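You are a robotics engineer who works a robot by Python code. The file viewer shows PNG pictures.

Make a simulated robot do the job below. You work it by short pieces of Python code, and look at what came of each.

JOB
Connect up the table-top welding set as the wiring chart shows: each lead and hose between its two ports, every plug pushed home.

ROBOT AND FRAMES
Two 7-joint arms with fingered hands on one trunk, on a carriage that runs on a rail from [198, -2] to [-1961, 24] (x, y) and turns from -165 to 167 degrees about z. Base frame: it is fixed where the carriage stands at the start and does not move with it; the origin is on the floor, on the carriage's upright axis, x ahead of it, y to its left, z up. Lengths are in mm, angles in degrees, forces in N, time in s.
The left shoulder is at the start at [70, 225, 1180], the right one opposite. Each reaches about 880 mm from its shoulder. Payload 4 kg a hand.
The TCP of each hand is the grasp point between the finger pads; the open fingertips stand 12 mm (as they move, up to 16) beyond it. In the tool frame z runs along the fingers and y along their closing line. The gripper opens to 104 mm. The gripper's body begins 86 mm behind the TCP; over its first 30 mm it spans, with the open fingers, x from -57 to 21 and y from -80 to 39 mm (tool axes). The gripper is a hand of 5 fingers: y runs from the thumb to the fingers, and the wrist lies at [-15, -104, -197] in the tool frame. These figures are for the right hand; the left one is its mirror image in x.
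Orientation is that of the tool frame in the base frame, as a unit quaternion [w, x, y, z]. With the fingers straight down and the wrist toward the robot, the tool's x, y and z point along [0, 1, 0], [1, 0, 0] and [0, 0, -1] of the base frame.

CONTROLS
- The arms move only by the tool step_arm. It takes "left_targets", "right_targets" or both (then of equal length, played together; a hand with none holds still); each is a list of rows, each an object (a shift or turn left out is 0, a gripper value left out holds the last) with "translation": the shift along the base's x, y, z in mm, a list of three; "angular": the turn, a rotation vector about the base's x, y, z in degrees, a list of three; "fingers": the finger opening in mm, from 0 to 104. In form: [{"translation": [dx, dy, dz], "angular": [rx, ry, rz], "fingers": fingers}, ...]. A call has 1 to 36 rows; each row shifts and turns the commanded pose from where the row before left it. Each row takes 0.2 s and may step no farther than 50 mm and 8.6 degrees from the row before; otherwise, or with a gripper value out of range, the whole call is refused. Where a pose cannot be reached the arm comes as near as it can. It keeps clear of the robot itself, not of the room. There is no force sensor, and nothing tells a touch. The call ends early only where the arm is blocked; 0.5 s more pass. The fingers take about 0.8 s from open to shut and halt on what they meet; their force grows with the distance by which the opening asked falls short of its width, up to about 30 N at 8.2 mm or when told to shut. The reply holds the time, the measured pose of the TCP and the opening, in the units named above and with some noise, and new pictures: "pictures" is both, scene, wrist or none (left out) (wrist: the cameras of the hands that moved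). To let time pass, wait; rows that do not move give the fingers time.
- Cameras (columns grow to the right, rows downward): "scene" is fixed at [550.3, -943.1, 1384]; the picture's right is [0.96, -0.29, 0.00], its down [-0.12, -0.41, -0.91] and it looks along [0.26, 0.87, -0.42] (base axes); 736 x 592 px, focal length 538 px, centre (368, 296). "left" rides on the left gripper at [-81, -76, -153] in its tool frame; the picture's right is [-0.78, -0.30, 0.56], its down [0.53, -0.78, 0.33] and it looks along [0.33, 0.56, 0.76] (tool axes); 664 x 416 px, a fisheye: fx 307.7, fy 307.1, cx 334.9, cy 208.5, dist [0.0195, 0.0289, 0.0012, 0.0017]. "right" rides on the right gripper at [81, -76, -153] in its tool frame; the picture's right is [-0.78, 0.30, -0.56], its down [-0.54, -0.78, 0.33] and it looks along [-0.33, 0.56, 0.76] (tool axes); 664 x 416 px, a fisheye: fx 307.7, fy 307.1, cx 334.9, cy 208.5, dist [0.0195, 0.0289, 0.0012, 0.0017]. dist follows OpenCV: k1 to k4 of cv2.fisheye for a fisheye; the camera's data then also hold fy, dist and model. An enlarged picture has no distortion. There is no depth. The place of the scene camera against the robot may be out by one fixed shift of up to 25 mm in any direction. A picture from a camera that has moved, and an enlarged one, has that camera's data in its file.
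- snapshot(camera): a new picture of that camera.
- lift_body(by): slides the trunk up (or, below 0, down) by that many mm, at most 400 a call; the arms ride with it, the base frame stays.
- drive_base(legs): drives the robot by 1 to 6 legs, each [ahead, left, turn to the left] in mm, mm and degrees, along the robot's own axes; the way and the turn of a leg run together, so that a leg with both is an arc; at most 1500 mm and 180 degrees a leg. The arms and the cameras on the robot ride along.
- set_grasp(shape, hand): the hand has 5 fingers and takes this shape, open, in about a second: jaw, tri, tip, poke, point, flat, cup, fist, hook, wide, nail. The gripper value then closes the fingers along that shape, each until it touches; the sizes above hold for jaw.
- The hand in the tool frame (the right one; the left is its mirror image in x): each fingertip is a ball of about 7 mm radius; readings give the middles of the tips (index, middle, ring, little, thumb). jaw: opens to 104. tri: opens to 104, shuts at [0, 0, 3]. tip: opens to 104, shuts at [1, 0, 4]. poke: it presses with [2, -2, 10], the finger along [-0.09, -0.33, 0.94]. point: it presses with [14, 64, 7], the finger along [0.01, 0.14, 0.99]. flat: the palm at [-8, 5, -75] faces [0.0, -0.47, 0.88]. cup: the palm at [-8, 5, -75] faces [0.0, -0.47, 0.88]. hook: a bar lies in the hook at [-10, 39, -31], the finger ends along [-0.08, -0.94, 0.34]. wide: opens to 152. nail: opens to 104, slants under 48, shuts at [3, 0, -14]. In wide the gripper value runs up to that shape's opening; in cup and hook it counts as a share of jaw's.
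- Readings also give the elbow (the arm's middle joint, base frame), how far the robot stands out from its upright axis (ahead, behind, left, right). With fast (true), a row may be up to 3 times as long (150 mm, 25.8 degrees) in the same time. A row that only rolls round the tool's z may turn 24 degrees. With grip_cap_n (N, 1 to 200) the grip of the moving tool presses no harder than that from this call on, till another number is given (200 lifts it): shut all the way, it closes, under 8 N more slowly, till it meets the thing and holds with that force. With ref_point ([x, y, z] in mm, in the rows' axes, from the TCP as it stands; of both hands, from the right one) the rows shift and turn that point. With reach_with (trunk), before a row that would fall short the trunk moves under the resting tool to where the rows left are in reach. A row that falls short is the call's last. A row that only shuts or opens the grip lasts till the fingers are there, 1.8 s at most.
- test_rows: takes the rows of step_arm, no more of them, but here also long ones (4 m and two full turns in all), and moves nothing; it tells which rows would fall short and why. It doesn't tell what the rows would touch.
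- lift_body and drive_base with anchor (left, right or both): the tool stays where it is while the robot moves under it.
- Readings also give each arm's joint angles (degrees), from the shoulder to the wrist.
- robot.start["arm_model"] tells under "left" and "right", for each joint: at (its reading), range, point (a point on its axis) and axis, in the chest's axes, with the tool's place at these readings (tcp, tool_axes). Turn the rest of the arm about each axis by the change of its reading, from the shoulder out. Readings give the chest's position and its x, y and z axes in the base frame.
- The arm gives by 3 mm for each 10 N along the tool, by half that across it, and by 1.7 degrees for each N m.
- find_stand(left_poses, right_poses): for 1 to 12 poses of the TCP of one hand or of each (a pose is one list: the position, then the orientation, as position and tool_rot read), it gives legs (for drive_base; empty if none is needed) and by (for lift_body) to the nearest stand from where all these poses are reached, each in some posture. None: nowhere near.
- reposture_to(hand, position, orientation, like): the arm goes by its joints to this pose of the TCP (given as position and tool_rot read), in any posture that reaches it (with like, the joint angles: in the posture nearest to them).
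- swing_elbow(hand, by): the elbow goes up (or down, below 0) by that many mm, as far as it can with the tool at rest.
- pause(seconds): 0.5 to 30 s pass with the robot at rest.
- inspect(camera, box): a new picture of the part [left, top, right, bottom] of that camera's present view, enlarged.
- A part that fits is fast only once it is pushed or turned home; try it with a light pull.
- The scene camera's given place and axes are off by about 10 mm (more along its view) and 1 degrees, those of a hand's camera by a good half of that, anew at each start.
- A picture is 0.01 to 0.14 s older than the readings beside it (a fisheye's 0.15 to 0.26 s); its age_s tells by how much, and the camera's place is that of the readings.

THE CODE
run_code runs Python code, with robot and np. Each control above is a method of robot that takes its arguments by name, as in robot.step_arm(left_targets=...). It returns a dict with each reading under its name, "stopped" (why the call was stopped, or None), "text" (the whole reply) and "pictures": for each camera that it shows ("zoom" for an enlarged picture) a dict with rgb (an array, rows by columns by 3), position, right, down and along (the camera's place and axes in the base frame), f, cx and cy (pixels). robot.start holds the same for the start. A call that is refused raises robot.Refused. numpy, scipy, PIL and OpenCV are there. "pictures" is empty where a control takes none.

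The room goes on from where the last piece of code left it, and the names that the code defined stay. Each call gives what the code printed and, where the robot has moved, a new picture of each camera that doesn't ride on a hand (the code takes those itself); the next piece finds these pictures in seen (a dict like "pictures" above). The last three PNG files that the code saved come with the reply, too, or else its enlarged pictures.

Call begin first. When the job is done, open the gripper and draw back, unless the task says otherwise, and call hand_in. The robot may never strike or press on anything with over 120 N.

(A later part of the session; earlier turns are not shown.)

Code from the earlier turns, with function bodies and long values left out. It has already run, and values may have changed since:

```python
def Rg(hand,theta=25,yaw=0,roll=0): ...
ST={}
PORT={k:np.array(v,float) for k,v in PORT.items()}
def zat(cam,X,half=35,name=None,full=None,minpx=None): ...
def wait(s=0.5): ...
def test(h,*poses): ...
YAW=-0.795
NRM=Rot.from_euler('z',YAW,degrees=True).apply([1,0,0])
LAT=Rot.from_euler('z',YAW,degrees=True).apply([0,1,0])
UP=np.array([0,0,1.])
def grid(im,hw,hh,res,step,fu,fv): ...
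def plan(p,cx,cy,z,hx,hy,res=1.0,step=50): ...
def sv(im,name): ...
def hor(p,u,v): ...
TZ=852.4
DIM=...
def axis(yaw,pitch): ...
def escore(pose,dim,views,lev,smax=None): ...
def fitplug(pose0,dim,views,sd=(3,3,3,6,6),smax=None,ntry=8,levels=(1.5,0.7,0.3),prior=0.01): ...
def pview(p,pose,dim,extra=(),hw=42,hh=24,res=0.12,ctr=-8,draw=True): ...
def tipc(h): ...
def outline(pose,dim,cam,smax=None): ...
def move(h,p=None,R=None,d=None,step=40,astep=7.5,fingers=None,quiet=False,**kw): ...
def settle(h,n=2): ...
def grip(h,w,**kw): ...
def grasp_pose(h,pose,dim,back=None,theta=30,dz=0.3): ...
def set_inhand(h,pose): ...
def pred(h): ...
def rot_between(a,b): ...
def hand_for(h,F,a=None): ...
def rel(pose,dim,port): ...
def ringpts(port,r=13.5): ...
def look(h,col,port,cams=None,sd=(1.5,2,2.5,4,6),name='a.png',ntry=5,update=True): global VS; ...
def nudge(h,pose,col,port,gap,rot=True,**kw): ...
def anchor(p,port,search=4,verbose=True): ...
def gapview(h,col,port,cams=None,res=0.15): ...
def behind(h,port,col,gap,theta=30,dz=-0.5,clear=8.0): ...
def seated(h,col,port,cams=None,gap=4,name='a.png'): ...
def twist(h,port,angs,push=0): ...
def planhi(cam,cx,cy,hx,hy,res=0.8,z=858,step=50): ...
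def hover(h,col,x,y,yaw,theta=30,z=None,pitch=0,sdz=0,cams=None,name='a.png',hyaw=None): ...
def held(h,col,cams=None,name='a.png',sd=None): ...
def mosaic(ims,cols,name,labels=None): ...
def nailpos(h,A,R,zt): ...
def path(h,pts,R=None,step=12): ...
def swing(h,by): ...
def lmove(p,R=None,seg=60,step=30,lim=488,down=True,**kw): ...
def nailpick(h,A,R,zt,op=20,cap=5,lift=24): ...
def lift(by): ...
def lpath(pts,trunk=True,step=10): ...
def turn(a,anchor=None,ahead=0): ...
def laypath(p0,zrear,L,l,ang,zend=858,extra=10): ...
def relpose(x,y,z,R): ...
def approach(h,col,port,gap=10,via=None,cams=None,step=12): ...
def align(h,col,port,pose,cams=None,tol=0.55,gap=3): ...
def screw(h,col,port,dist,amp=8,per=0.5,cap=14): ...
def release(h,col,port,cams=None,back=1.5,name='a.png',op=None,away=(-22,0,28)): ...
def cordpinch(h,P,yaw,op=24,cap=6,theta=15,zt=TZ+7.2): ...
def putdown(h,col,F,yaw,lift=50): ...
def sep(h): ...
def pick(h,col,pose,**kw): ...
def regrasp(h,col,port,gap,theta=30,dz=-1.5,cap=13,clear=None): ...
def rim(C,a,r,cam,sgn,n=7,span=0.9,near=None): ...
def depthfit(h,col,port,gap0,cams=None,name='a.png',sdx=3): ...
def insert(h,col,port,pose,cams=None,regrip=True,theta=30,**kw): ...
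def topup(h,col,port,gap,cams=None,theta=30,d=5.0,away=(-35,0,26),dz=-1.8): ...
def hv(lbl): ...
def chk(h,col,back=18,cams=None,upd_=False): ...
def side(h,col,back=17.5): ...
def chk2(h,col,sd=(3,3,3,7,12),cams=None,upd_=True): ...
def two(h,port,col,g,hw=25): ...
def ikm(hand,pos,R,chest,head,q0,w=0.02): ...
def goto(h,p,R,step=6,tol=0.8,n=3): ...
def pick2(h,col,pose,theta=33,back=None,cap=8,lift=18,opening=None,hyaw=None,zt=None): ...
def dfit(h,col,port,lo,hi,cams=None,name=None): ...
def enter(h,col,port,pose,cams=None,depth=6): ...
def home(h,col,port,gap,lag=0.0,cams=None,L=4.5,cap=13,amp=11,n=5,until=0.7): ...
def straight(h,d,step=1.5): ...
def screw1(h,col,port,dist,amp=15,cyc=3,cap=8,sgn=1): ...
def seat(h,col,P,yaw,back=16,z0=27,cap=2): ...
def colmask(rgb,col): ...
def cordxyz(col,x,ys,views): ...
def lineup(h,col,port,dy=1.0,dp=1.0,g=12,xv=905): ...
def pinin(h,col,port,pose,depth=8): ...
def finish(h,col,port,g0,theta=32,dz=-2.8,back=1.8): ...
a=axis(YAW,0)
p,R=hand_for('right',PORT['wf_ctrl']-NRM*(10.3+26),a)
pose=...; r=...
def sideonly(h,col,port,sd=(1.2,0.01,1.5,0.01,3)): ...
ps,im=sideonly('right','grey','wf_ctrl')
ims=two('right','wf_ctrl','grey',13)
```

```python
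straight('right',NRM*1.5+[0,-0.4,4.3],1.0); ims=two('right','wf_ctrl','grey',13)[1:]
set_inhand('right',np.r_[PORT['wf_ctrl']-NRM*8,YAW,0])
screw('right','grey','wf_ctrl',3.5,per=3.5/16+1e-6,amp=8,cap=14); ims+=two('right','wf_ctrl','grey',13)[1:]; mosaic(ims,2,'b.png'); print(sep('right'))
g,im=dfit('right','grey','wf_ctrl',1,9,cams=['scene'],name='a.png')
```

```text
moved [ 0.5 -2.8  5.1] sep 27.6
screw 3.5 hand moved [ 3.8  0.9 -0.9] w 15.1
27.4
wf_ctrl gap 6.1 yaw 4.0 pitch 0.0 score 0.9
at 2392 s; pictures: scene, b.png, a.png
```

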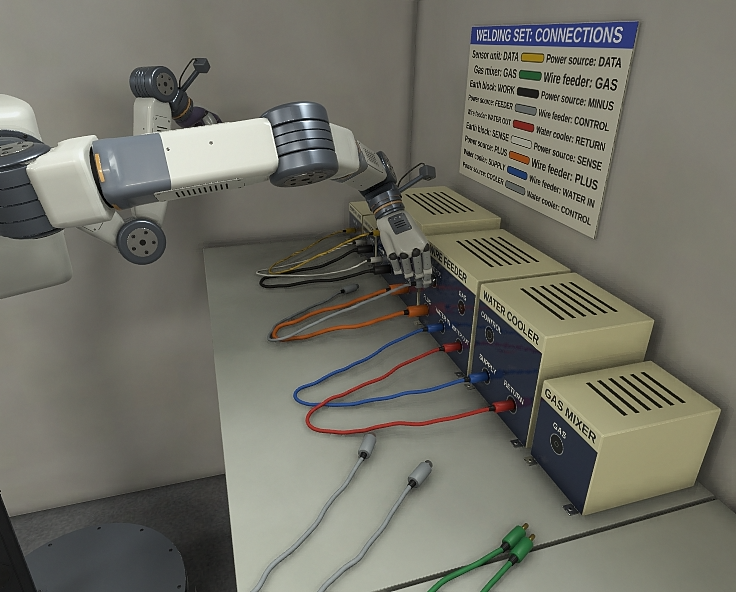

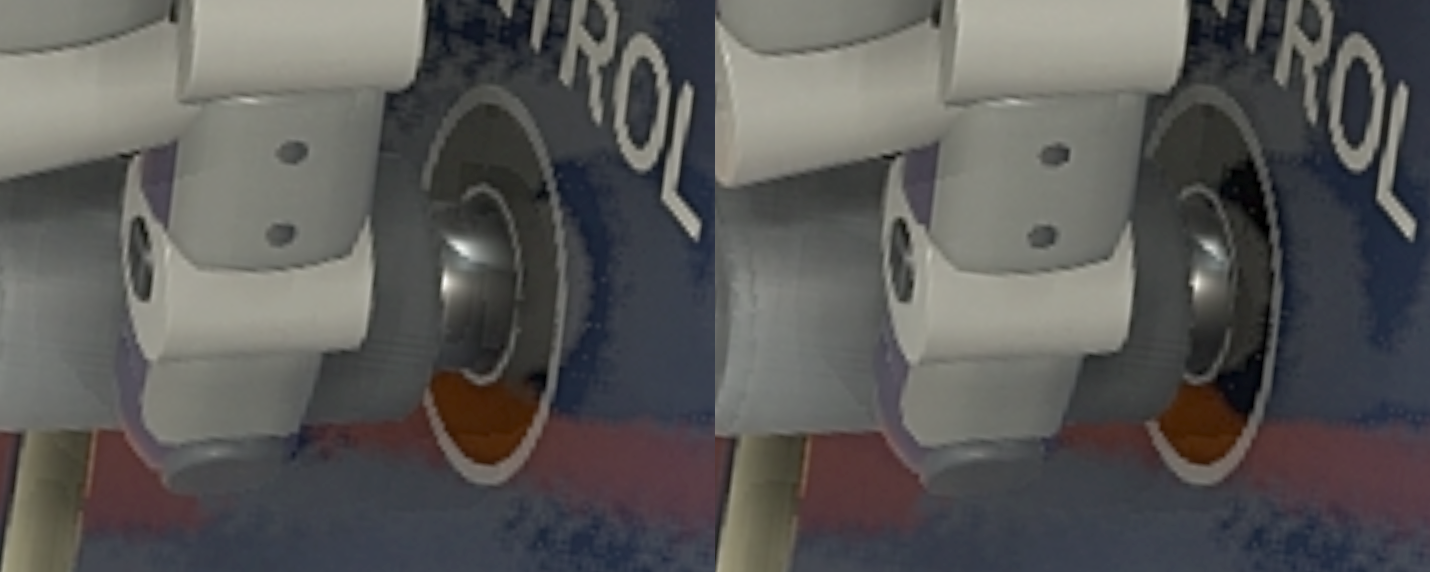

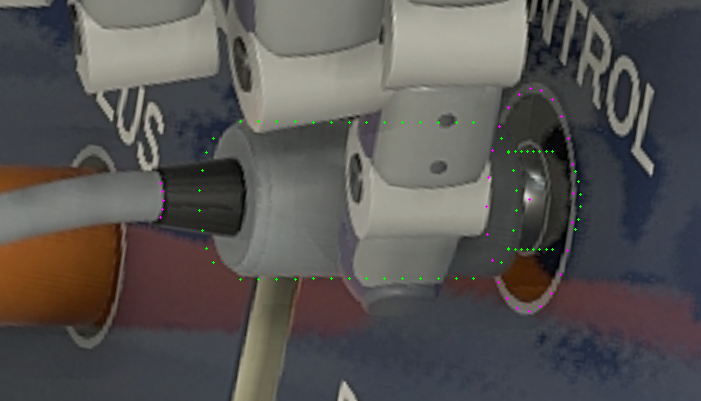

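```python
screw('right','grey','wf_ctrl',5.5,per=5.5/24+1e-6,amp=10,cap=14); ims=two('right','wf_ctrl','grey',13)[1:]; print(sep('right'))
screw('right','grey','wf_ctrl',1.0,per=1/16+1e-6,amp=10,cap=14); ims+=two('right','wf_ctrl','grey',13)[1:]; mosaic(ims,2,'b.png'); print(sep('right'))
```

```text
screw 5.5 hand moved [3.7 0.  2. ] w 15.7
28.0
screw 1.0 hand moved [ 1.6 -0.1  1. ] w 15.8
28.0
at 2403 s; pictures: scene, b.png
```

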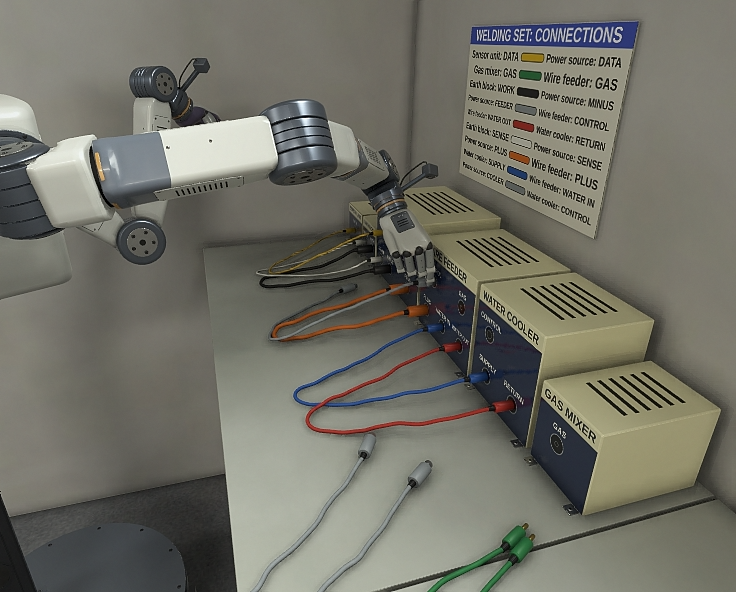

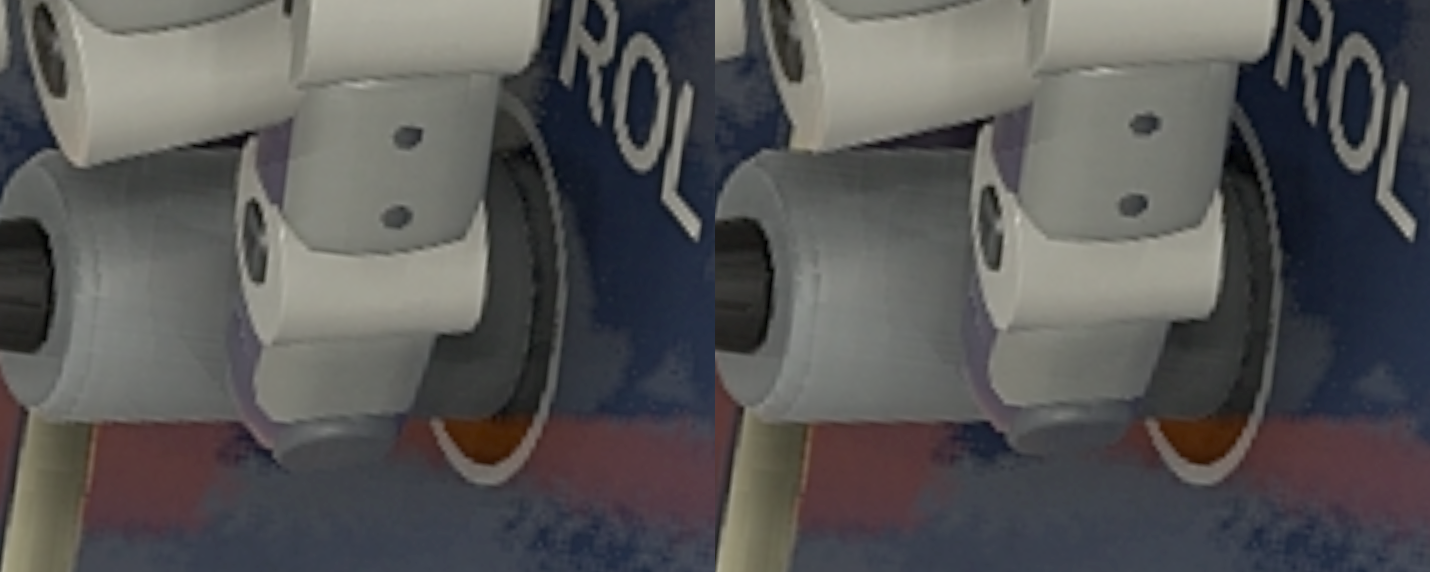

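```python
def letgo(h,col,port,back=2.5,name='b.png'):
    straight(h,-NRM*back); grip(h,2*DIM[col][0]+14); move(h,d=[-2,0,20],step=8,quiet=True)
    move(h,PORT[port]+[-62,0,36],Rg(h,30,YAW),step=10,astep=4,quiet=True); settle(h)
    return dfit(h,col,port,-0.6,4,name=name)[0]
gap=letgo('right','grey','wf_ctrl'); zat('scene',[830,60,900],160,'a.png');
```

```text
moved [-0.6 -0.   0. ] sep 27.4
width 34.5 [[-0.4, 23.5, 3.7], [1.3, -25.1, 3.5]]
wf_ctrl gap 0.0 yaw -0.5 pitch 0.5 score 3.6
at 2410 s; pictures: scene, b.png, a.png
```

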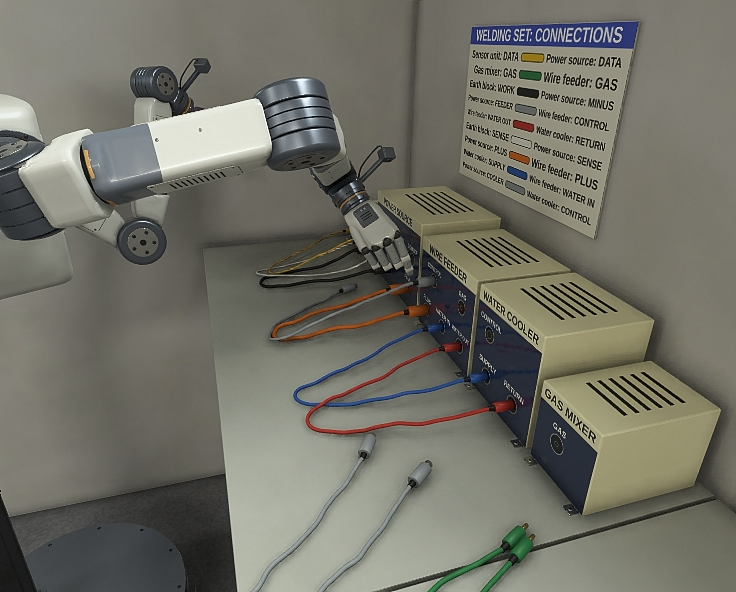

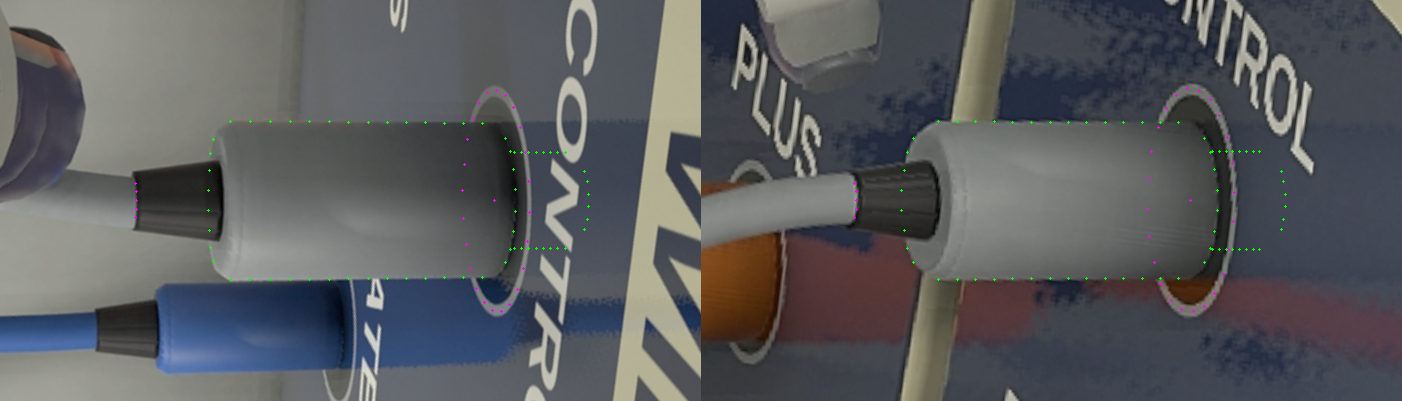

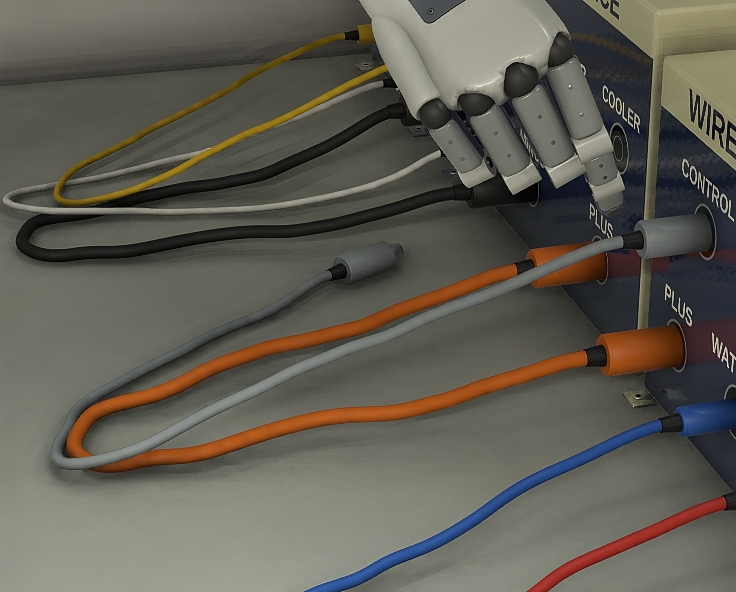

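```python
zs=zat('scene',[860,170,862],50); ps,sc=fitplug(np.array([875,178,TZ+9.4,15,0.]),DIM['grey'],[zs],sd=(8,10,0,10,0),ntry=16,levels=(3,1.5,0.7,0.3)); print(ps,sc)
move('right',[860,-40,1030],step=20,quiet=True); move('right',[830,140,1000],Rg('right',35,10),step=25,quiet=True)
pose=hover('right','grey',ps[0],ps[1],ps[3],theta=37); print(ST['right_joint angles'])
```

```text
[877.9 188.1 861.8  16.8   0. ] 0.43264643089510607
grey [879.5 188.  861.8  23.2   0. ] score 0.73
[93.6, 4.6, -122.6, 76.0, -116.0, 94.2, 7.0]
at 2415 s; pictures: scene, a.png
```

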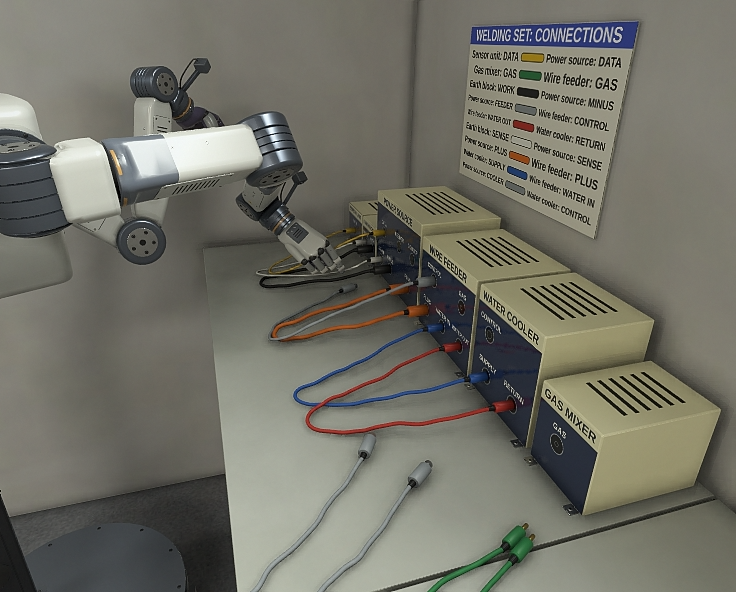

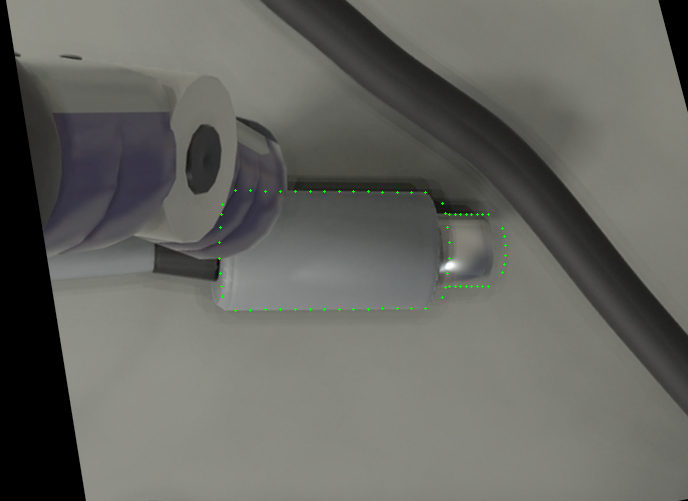

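```python
pose[:3]-=axis(pose[3],0)*1.7
ok=pick2('right','grey',pose,theta=37,back=25,cap=13,opening=27,lift=12)
if ok:
    move('right',[845,150,900],Rg('right',37,12),step=8,astep=3,quiet=True); print(sep('right'))
    move('right',[875,133,970],Rg('right',35,0),step=8,astep=3,quiet=True); print(sep('right'))
    c=pred('right'); c[4]+=6; set_inhand('right',c)
    ims=chk2('right','grey',sd=(2,2,2.5,5,8)); mosaic(ims,2,'a.png'); zat('scene',[780,60,900],200,'b.png')
```

```text
at grasp, err [-0.8 -0.2  0.9]
width 24.3 [[1.3, 15.6, 2.6], [1.1, -15.7, 1.9]]
width 20.8 [[1.0, 14.9, 3.1], [0.9, -13.7, 2.2]]
lifted; sep 29.9 True
29.9
29.9
fit [904.2 132.3 973.8   0.3   4.3] moved in hand [ 2.5 -0.9  2.3  0.3  0.2] sep 29.9 0.9
at 2435 s; pictures: scene, a.png, b.png
```

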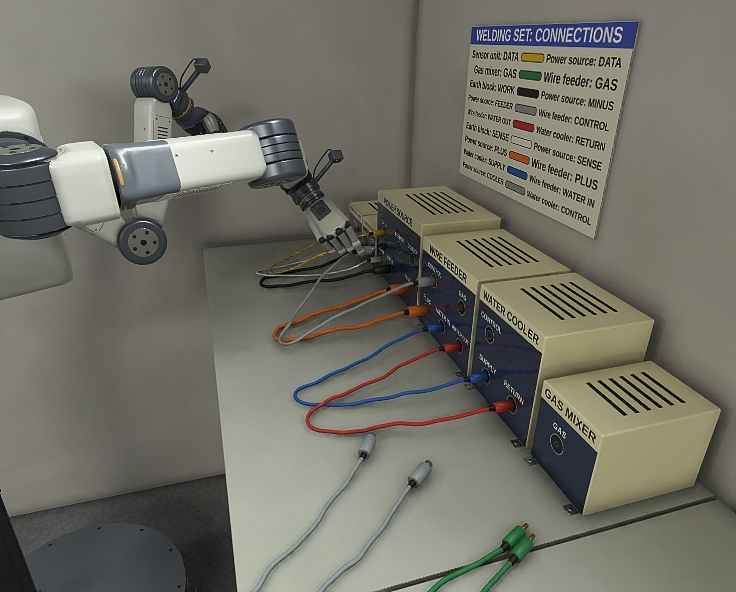

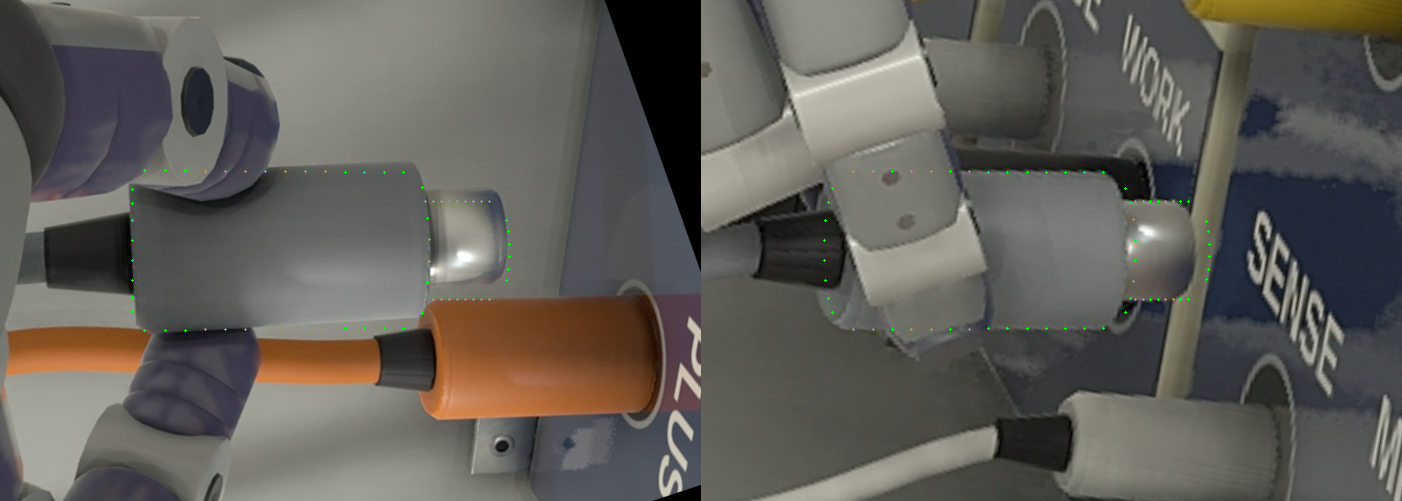

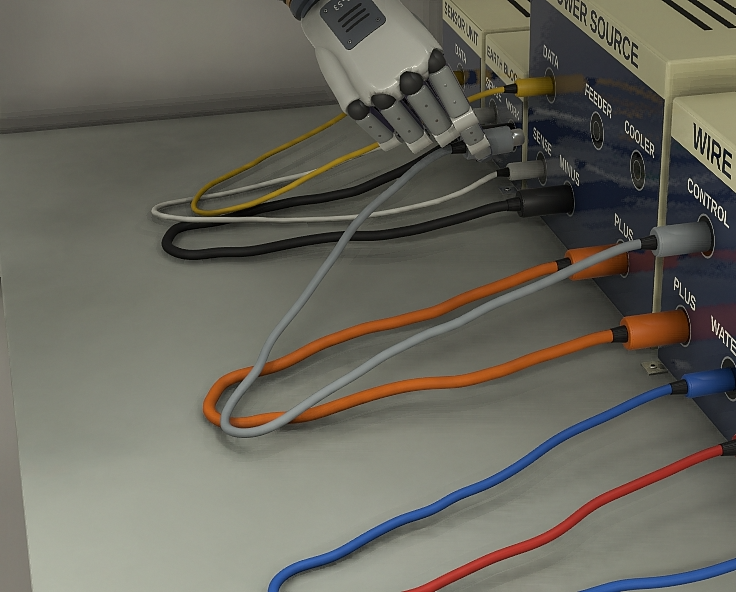

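```python
c=pred('right'); c[3]+=3; c[1]+=1.0; set_inhand('right',c)
a=axis(YAW,1); p,R=hand_for('right',PORT['ps_feeder']-NRM*7-a*10.3,a); move('right',p,R,step=7,astep=2,quiet=True); settle('right',2); print(sep('right'))
pose=look('right','grey','ps_feeder',sd=(2,2,2.5,4,5),ntry=10)
```

```text
29.3
ring right [ 0.4 -0.2] 0.88; ring scene [-0.3 -0.1] 0.84; pred [-5.6 -0.8 -2.   0.1  0.7] seen [gap,left,up,yaw,pitch] [-7.2 -1.1 -2.6 -1.7  0.4] score 0.98
at 2438 s; pictures: scene, a.png
```

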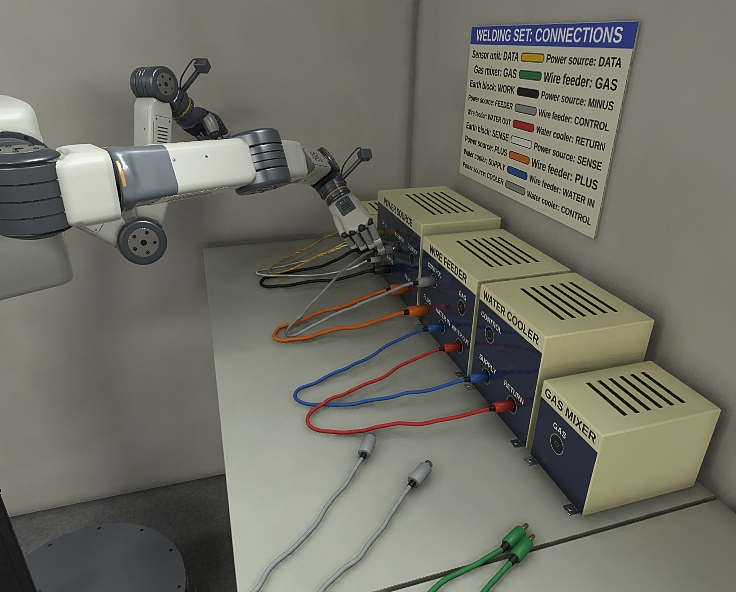

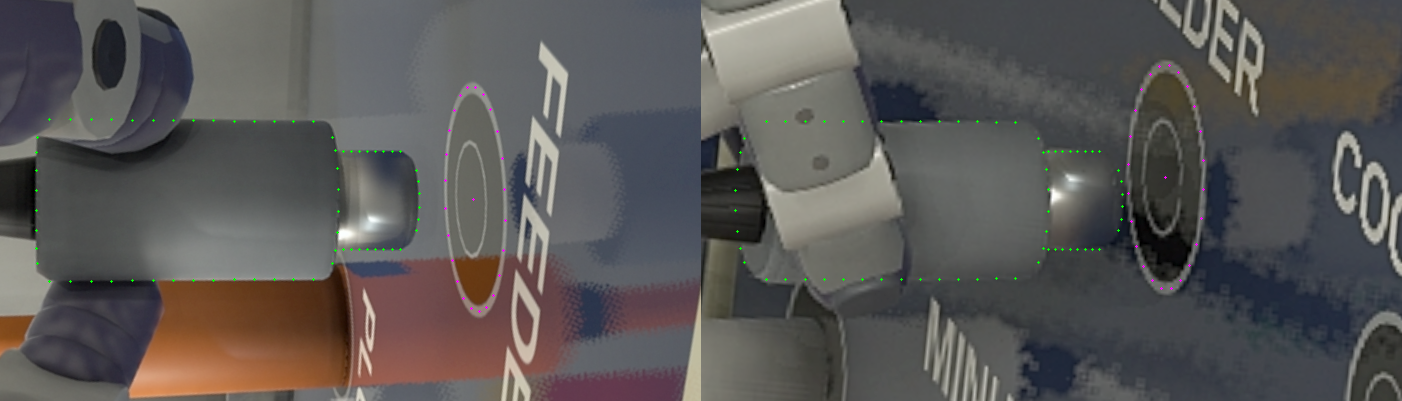

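```python
r=rel(pose,DIM['grey'],'ps_feeder'); straight('right',NRM*(-r[0]-3)-LAT*r[1]-UP*r[2],2)
pose=look('right','grey','ps_feeder',sd=(1.2,1.2,1.2,2,3),ntry=5); r=rel(pose,DIM['grey'],'ps_feeder')
if np.hypot(r[1],r[2])<1.5 and sep('right')>25:
    straight('right',-LAT*r[1]-UP*r[2]+NRM*(-r[0]-1)); straight('right',NRM*4.5,1.2)
    screw('right','grey','ps_feeder',3.5,per=3.5/16+1e-6,amp=7,cap=13); print(sep('right'))
    g,im=dfit('right','grey','ps_feeder',2,11,name='b.png')
```

```text
moved [2.6 3.  4.4] sep 29.7
ring right [-0.9 -1.1] 0.7; ring scene [-0.3 -0.1] 0.71; pred [-4.7  1.9  1.8 -1.7  0.4] seen [gap,left,up,yaw,pitch] [-3.1  1.3  1.  -0.2  0.5] score 0.89
at 2440 s; pictures: scene, a.png
```

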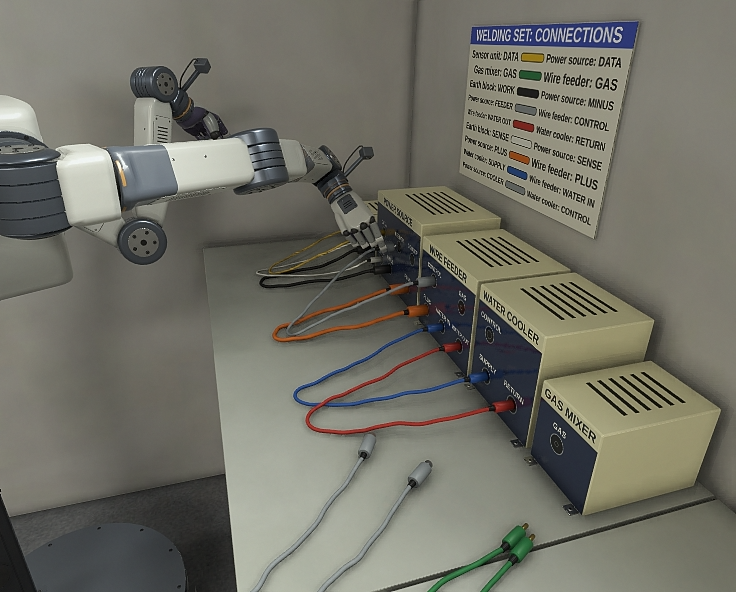

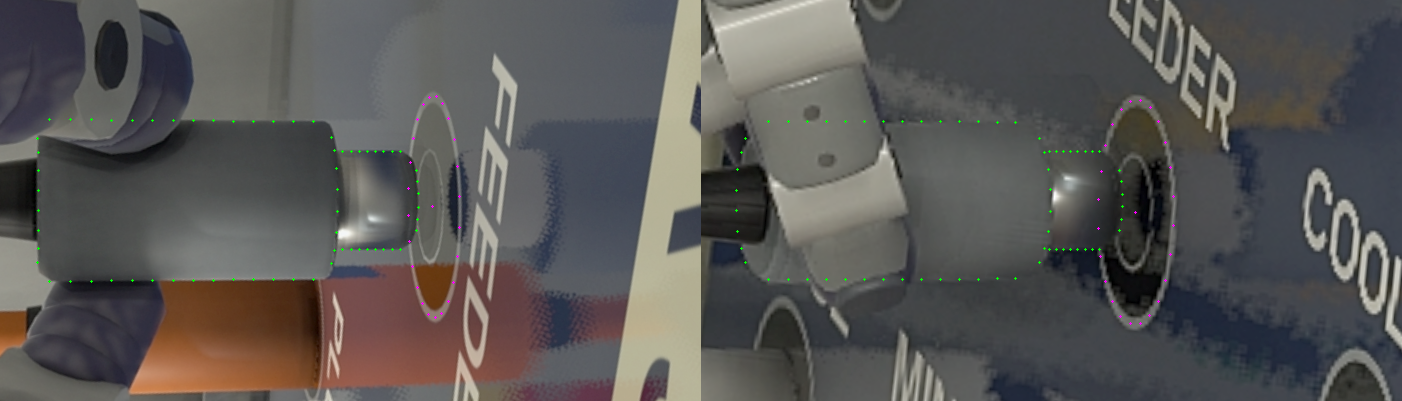

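```python
def trim(h,col,port,pose,g=2.5,tol=0.75,n=4):
    for k in range(n):
        r=rel(pose,DIM[col],port)
        if np.hypot(r[1],r[2])<tol: return pose,True
        straight(h,NRM*(-r[0]-g)-(LAT*r[1]+UP*r[2])*0.8,2)
        pose=look(h,col,port,sd=(1.2,1.2,1.2,2,3),ntry=5)
    r=rel(pose,DIM[col],port); return pose,np.hypot(r[1],r[2])<tol+0.3
pose,ok=trim('right','grey','ps_feeder',pose)
if ok and sep('right')>25:
    r=rel(pose,DIM['grey'],'ps_feeder'); straight('right',NRM*(-r[0]+3.5),1.2)
    screw('right','grey','ps_feeder',3.5,per=3.5/16+1e-6,amp=7,cap=13); print(sep('right'))
    g,im=dfit('right','grey','ps_feeder',2,11,name='b.png')
```

```text
moved [ 0.6 -2.1 -1.1] sep 29.7
ring right [ 0.4 -0.8] 0.72; ring scene [-0.2 -0.1] 0.7; pred [-2.4 -0.8 -0.1 -0.2  0.5] seen [gap,left,up,yaw,pitch] [-3.2  0.3  0.7 -0.1  0.5] score 0.94
moved [ 0.5  0.2 -0.5] sep 29.7
ring right [-0.2  0.9] 0.67; ring scene [-0.3 -0.1] 0.69; pred [-2.7  0.5  0.2 -0.1  0.5] seen [gap,left,up,yaw,pitch] [-2.3  0.2 -0.5 -0.3  0.2] score 0.92
moved [ 6.5 -0.3 -0.1] sep 27.5
screw 3.5 hand moved [2.5 0.5 0.6] w 17.2
27.0
ps_feeder gap 5.0 yaw -1.5 pitch 0.5 score 3.8
at 2450 s; pictures: scene, a.png, b.png
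```

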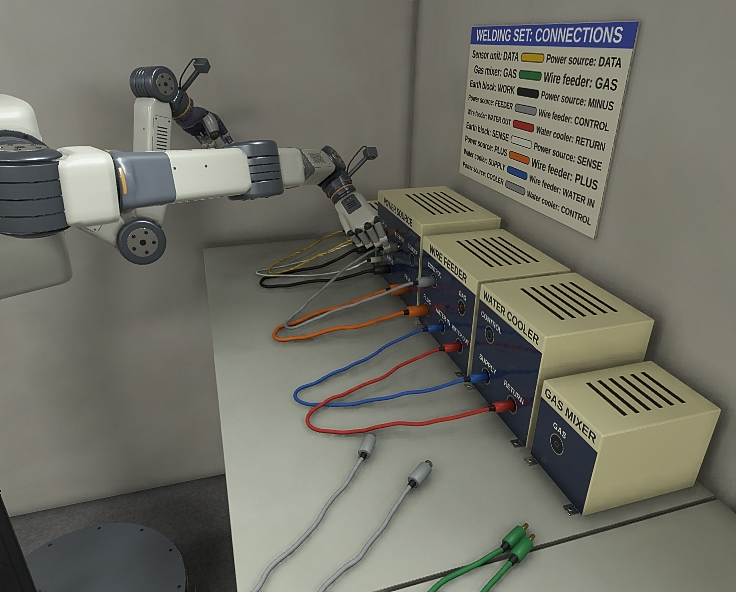

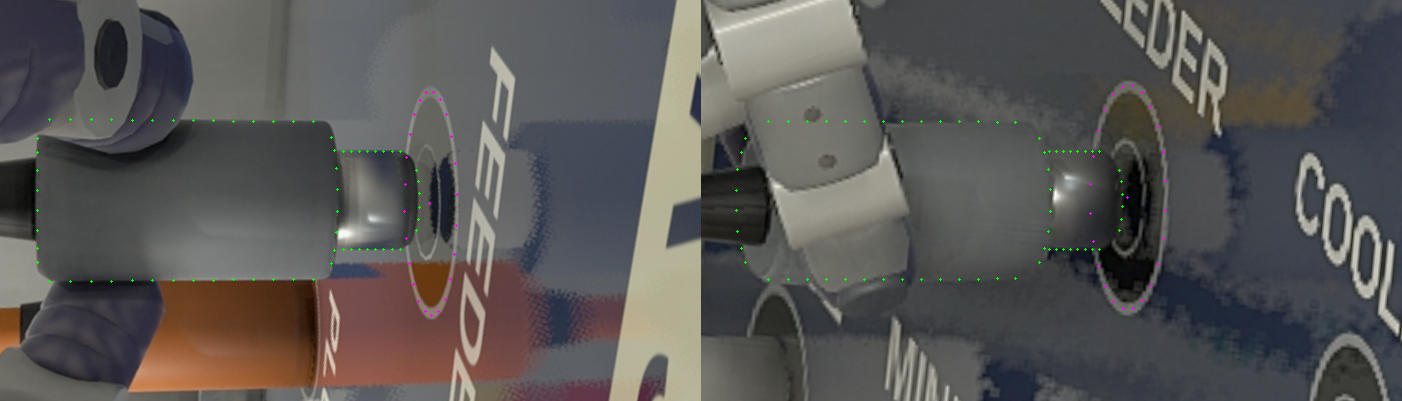

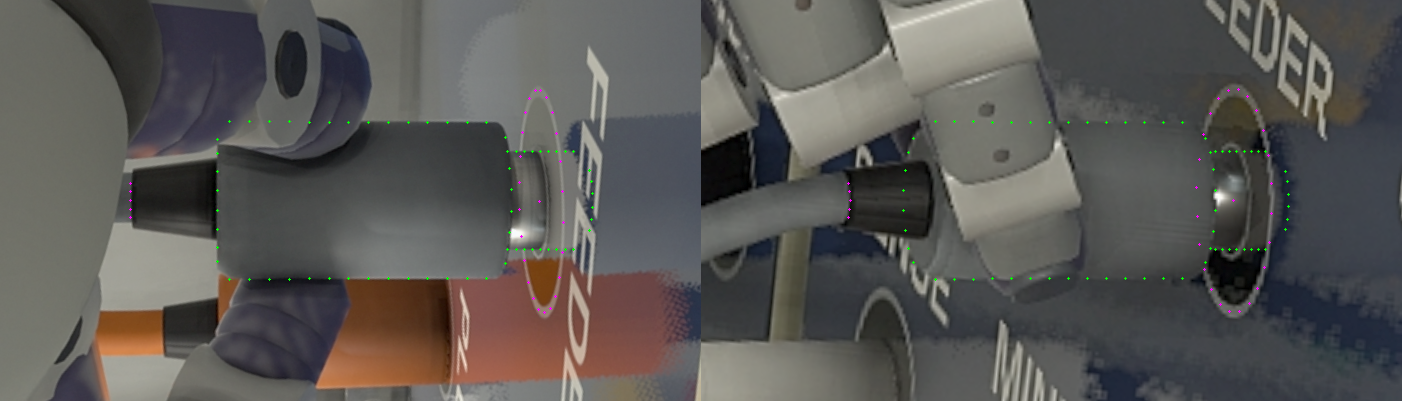

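```python
screw('right','grey','ps_feeder',3.5,per=3.5/16+1e-6,amp=9,cap=12); print(sep('right'))
g,im=dfit('right','grey','ps_feeder',0,6,name='a.png')
if sep('right')>24:
    screw('right','grey','ps_feeder',g+0.8,per=(g+0.8)/16+1e-6,amp=10,cap=12); print(sep('right'))
    g,im=dfit('right','grey','ps_feeder',-0.6,g+1,name='b.png')
```

```text
screw 3.5 hand moved [ 1.  -1.6  0.4] w 15.3
27.4
ps_feeder gap 3.3 yaw 0.5 pitch -0.5 score 3.8
screw 4.1000000000000005 hand moved [5.1 0.  1.9] w 13.9
26.2
ps_feeder gap -0.2 yaw -1.0 pitch 0.5 score 3.9
at 2461 s; pictures: scene, a.png, b.png
```

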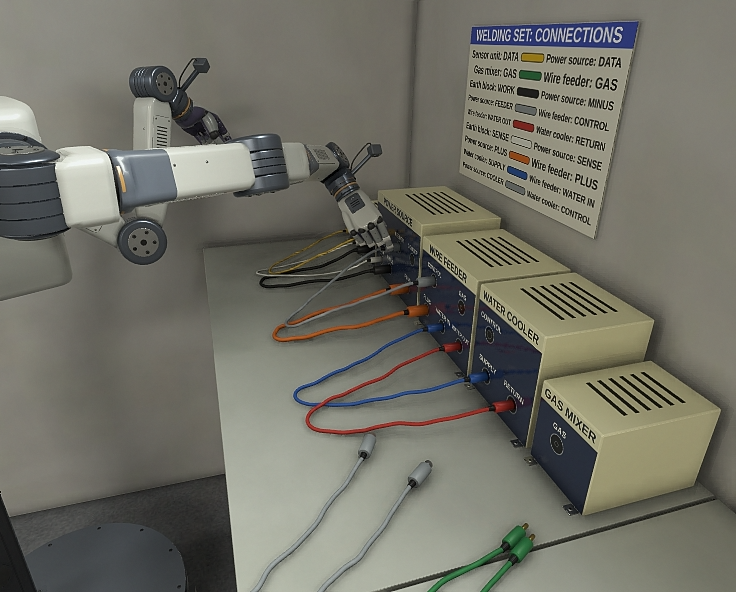

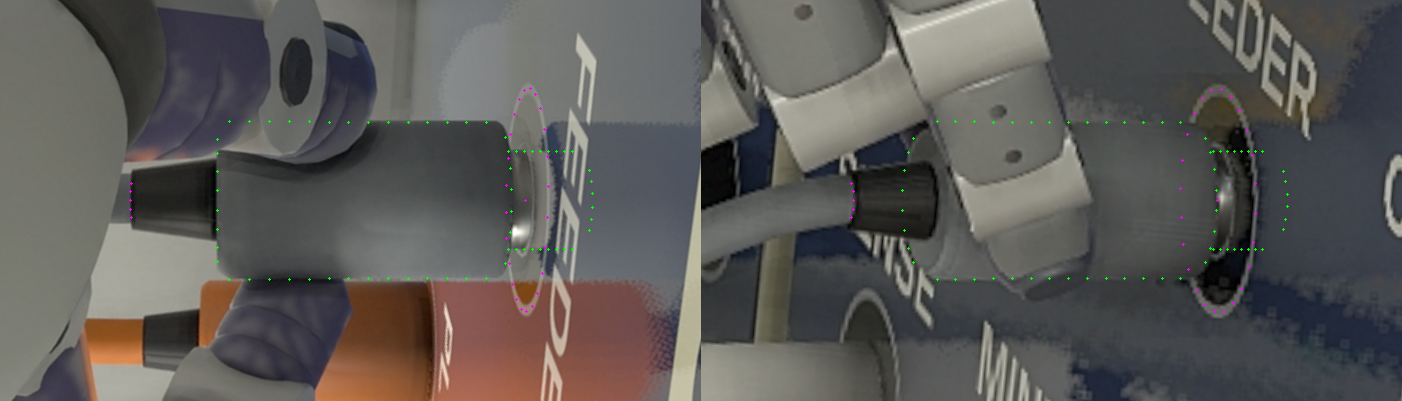

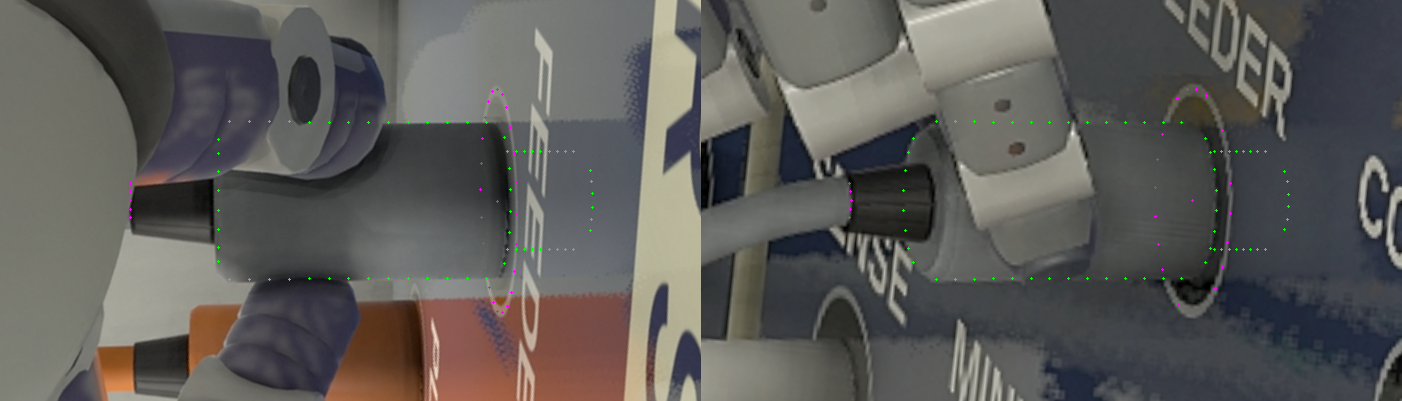

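```python
gap=letgo('right','grey','ps_feeder')
move('right',[850,100,1060],step=25,quiet=True); move('right',[800,-200,1060],Rg('right',30,10),step=35,quiet=True); move('right',[720,-380,980],Rg('right',25,30),step=30); wait(); print(ST['right_joint angles'],ST['right_elbow'])
im=planhi('right',750,-430,190,170,0.5,z=858,step=20); sv(im,'a.png'); zat('scene',[720,-450,860],200,'c.png');
```

```text
moved [-0.9  0.4 -0.6] sep 27.3
width 33.5 [[-0.4, 22.3, 3.4], [0.5, -24.9, 3.3]]
ps_feeder gap 0.2 yaw -0.5 pitch 1.5 score 3.6
right at [ 720.  -380.4  981.6] err [ 0.  -0.4  1.6] [-0.2  0.2 -0.1] w 33.5  
[110.6, 126.7, -115.8, 134.7, -145.6, 75.7, -71.7] [314.2, -506.5, 1147.3]
at 2474 s; pictures: scene, b.png, a.png, c.png
```

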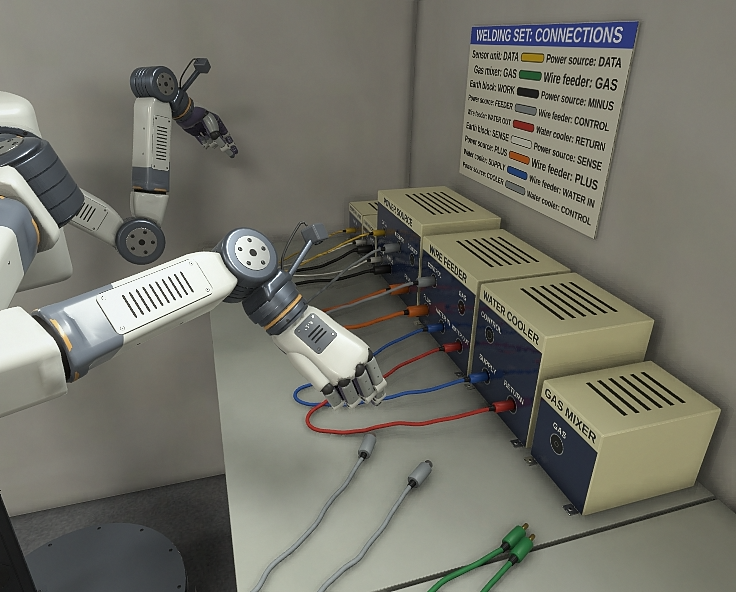

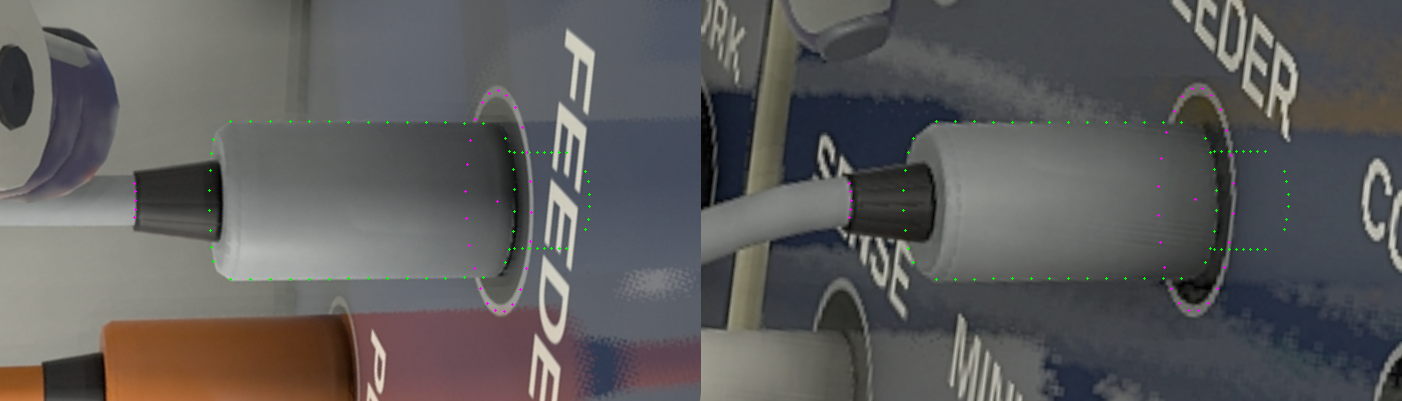

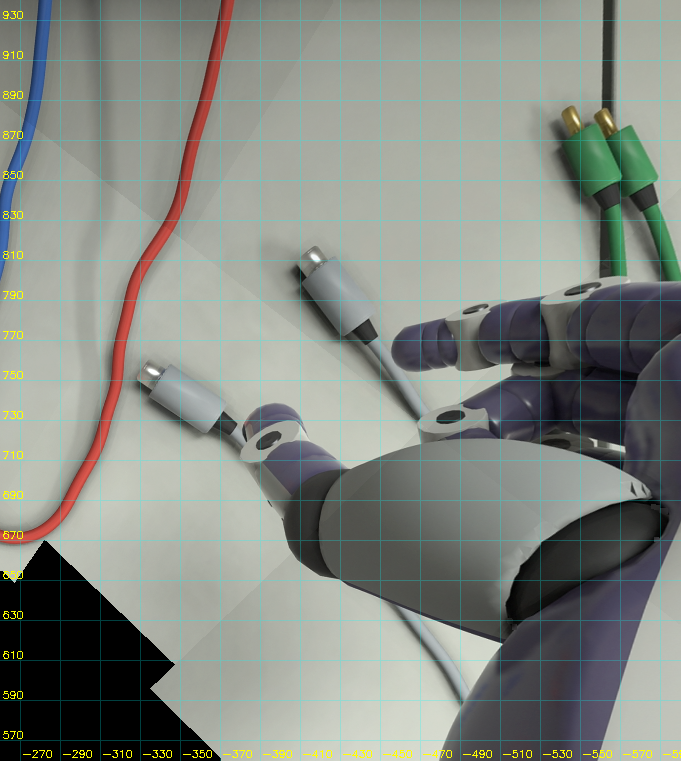

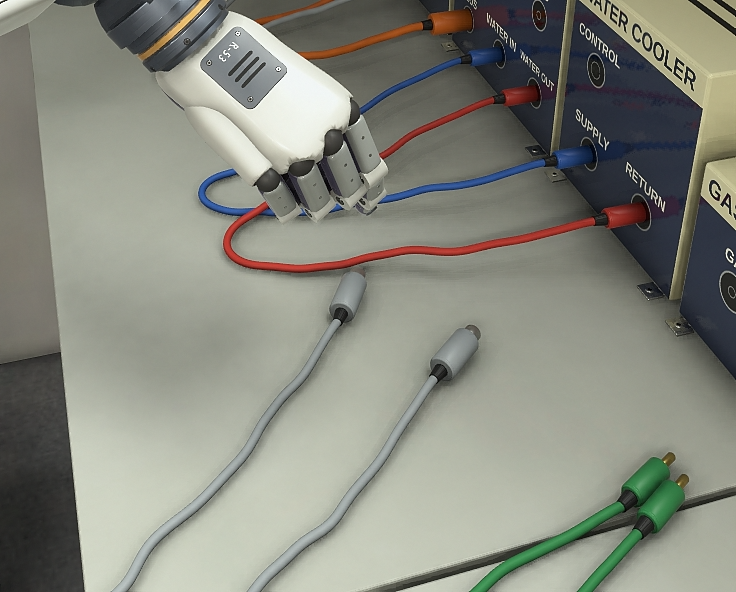

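```python
for th,yw in((36,56),(36,45),(25,56)):
    R=Rg('right',th,yw)
    print(th,yw,test('right',([718,-385,925],R),([735,-361,862],R),([760,-330,960],Rg('right',36,45)),([800,-200,1010],Rg('right',36,35)),([860,0,1010],Rg('right',36,10)),([935,53,975],Rg('right',33,0))))
```

```text
36 56 every row is in reach
36 45 every row is in reach
25 56 every row is in reach
at 2474 s; pictures: scene
```

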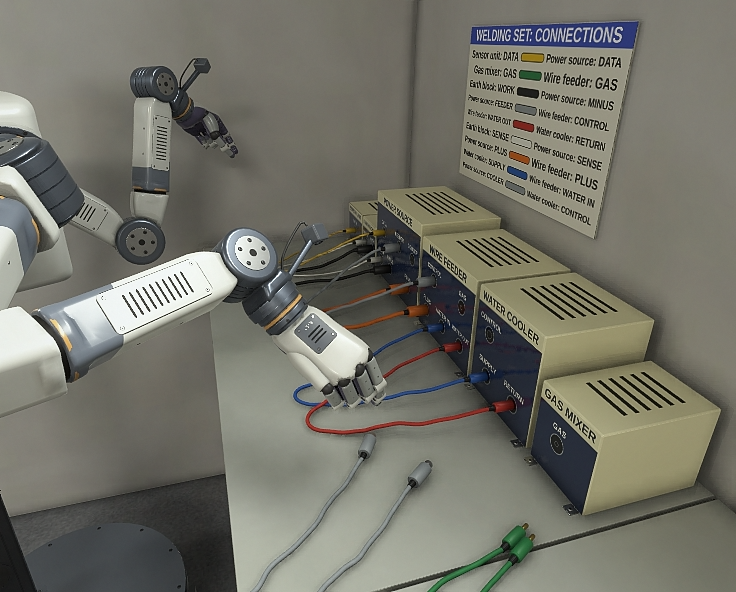

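```python
pose=hover('right','grey',749,-340,56,theta=36,name='b.png'); print(ST['right_joint angles'])
```

```text
grey [ 747.  -338.2  861.8   56.2    0. ] score 0.92
[101.4, 133.2, -121.5, 120.6, -130.9, 27.3, -101.5]
at 2476 s; pictures: scene, b.png
```

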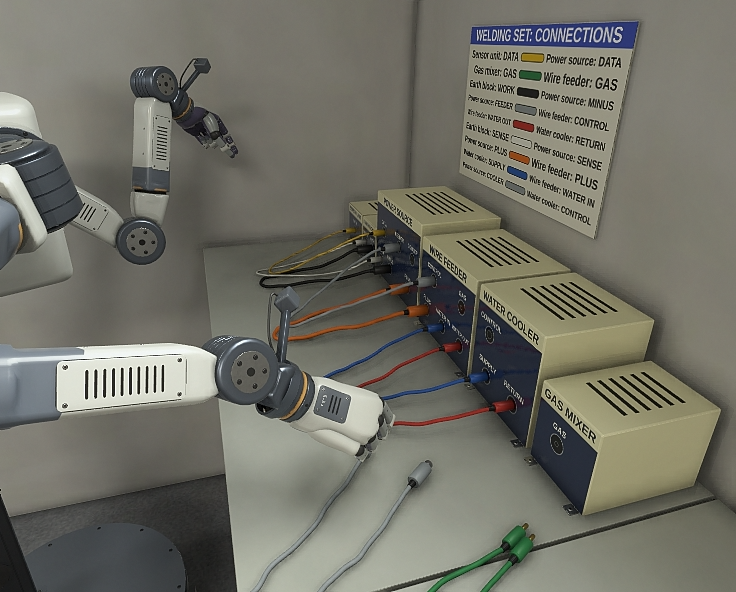

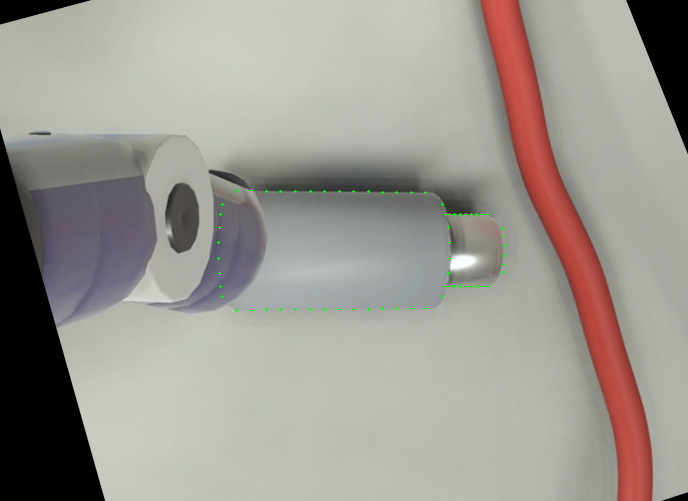

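```python
ok=pick2('right','grey',pose,theta=36,back=25,cap=12,opening=28,lift=15)
ims=[]
if ok:
    for p,yw in(([745,-345,920],50),([770,-290,975],45),([795,-200,1000],38)):
        move('right',p,Rg('right',36,yw),step=10,astep=3,quiet=True); wait(); print(sep('right')); ims.append(zat('right',tipc('right').mean(0),40)['rgb'])
        if sep('right')<26: break
    mosaic(ims,3,'a.png'); zat('scene',[720,-330,880],280,'b.png')
```

```text
at grasp, err [ 0.5 -0.4  1.3]
width 21.5 [[0.9, 14.8, 2.7], [0.1, -13.9, 1.7]]
width 18.8 [[1.5, 14.2, 3.1], [0.1, -13.9, 1.7]]
lifted; sep 28.1 True
28.1
28.1
28.1
at 2500 s; pictures: scene, a.png, b.png
```

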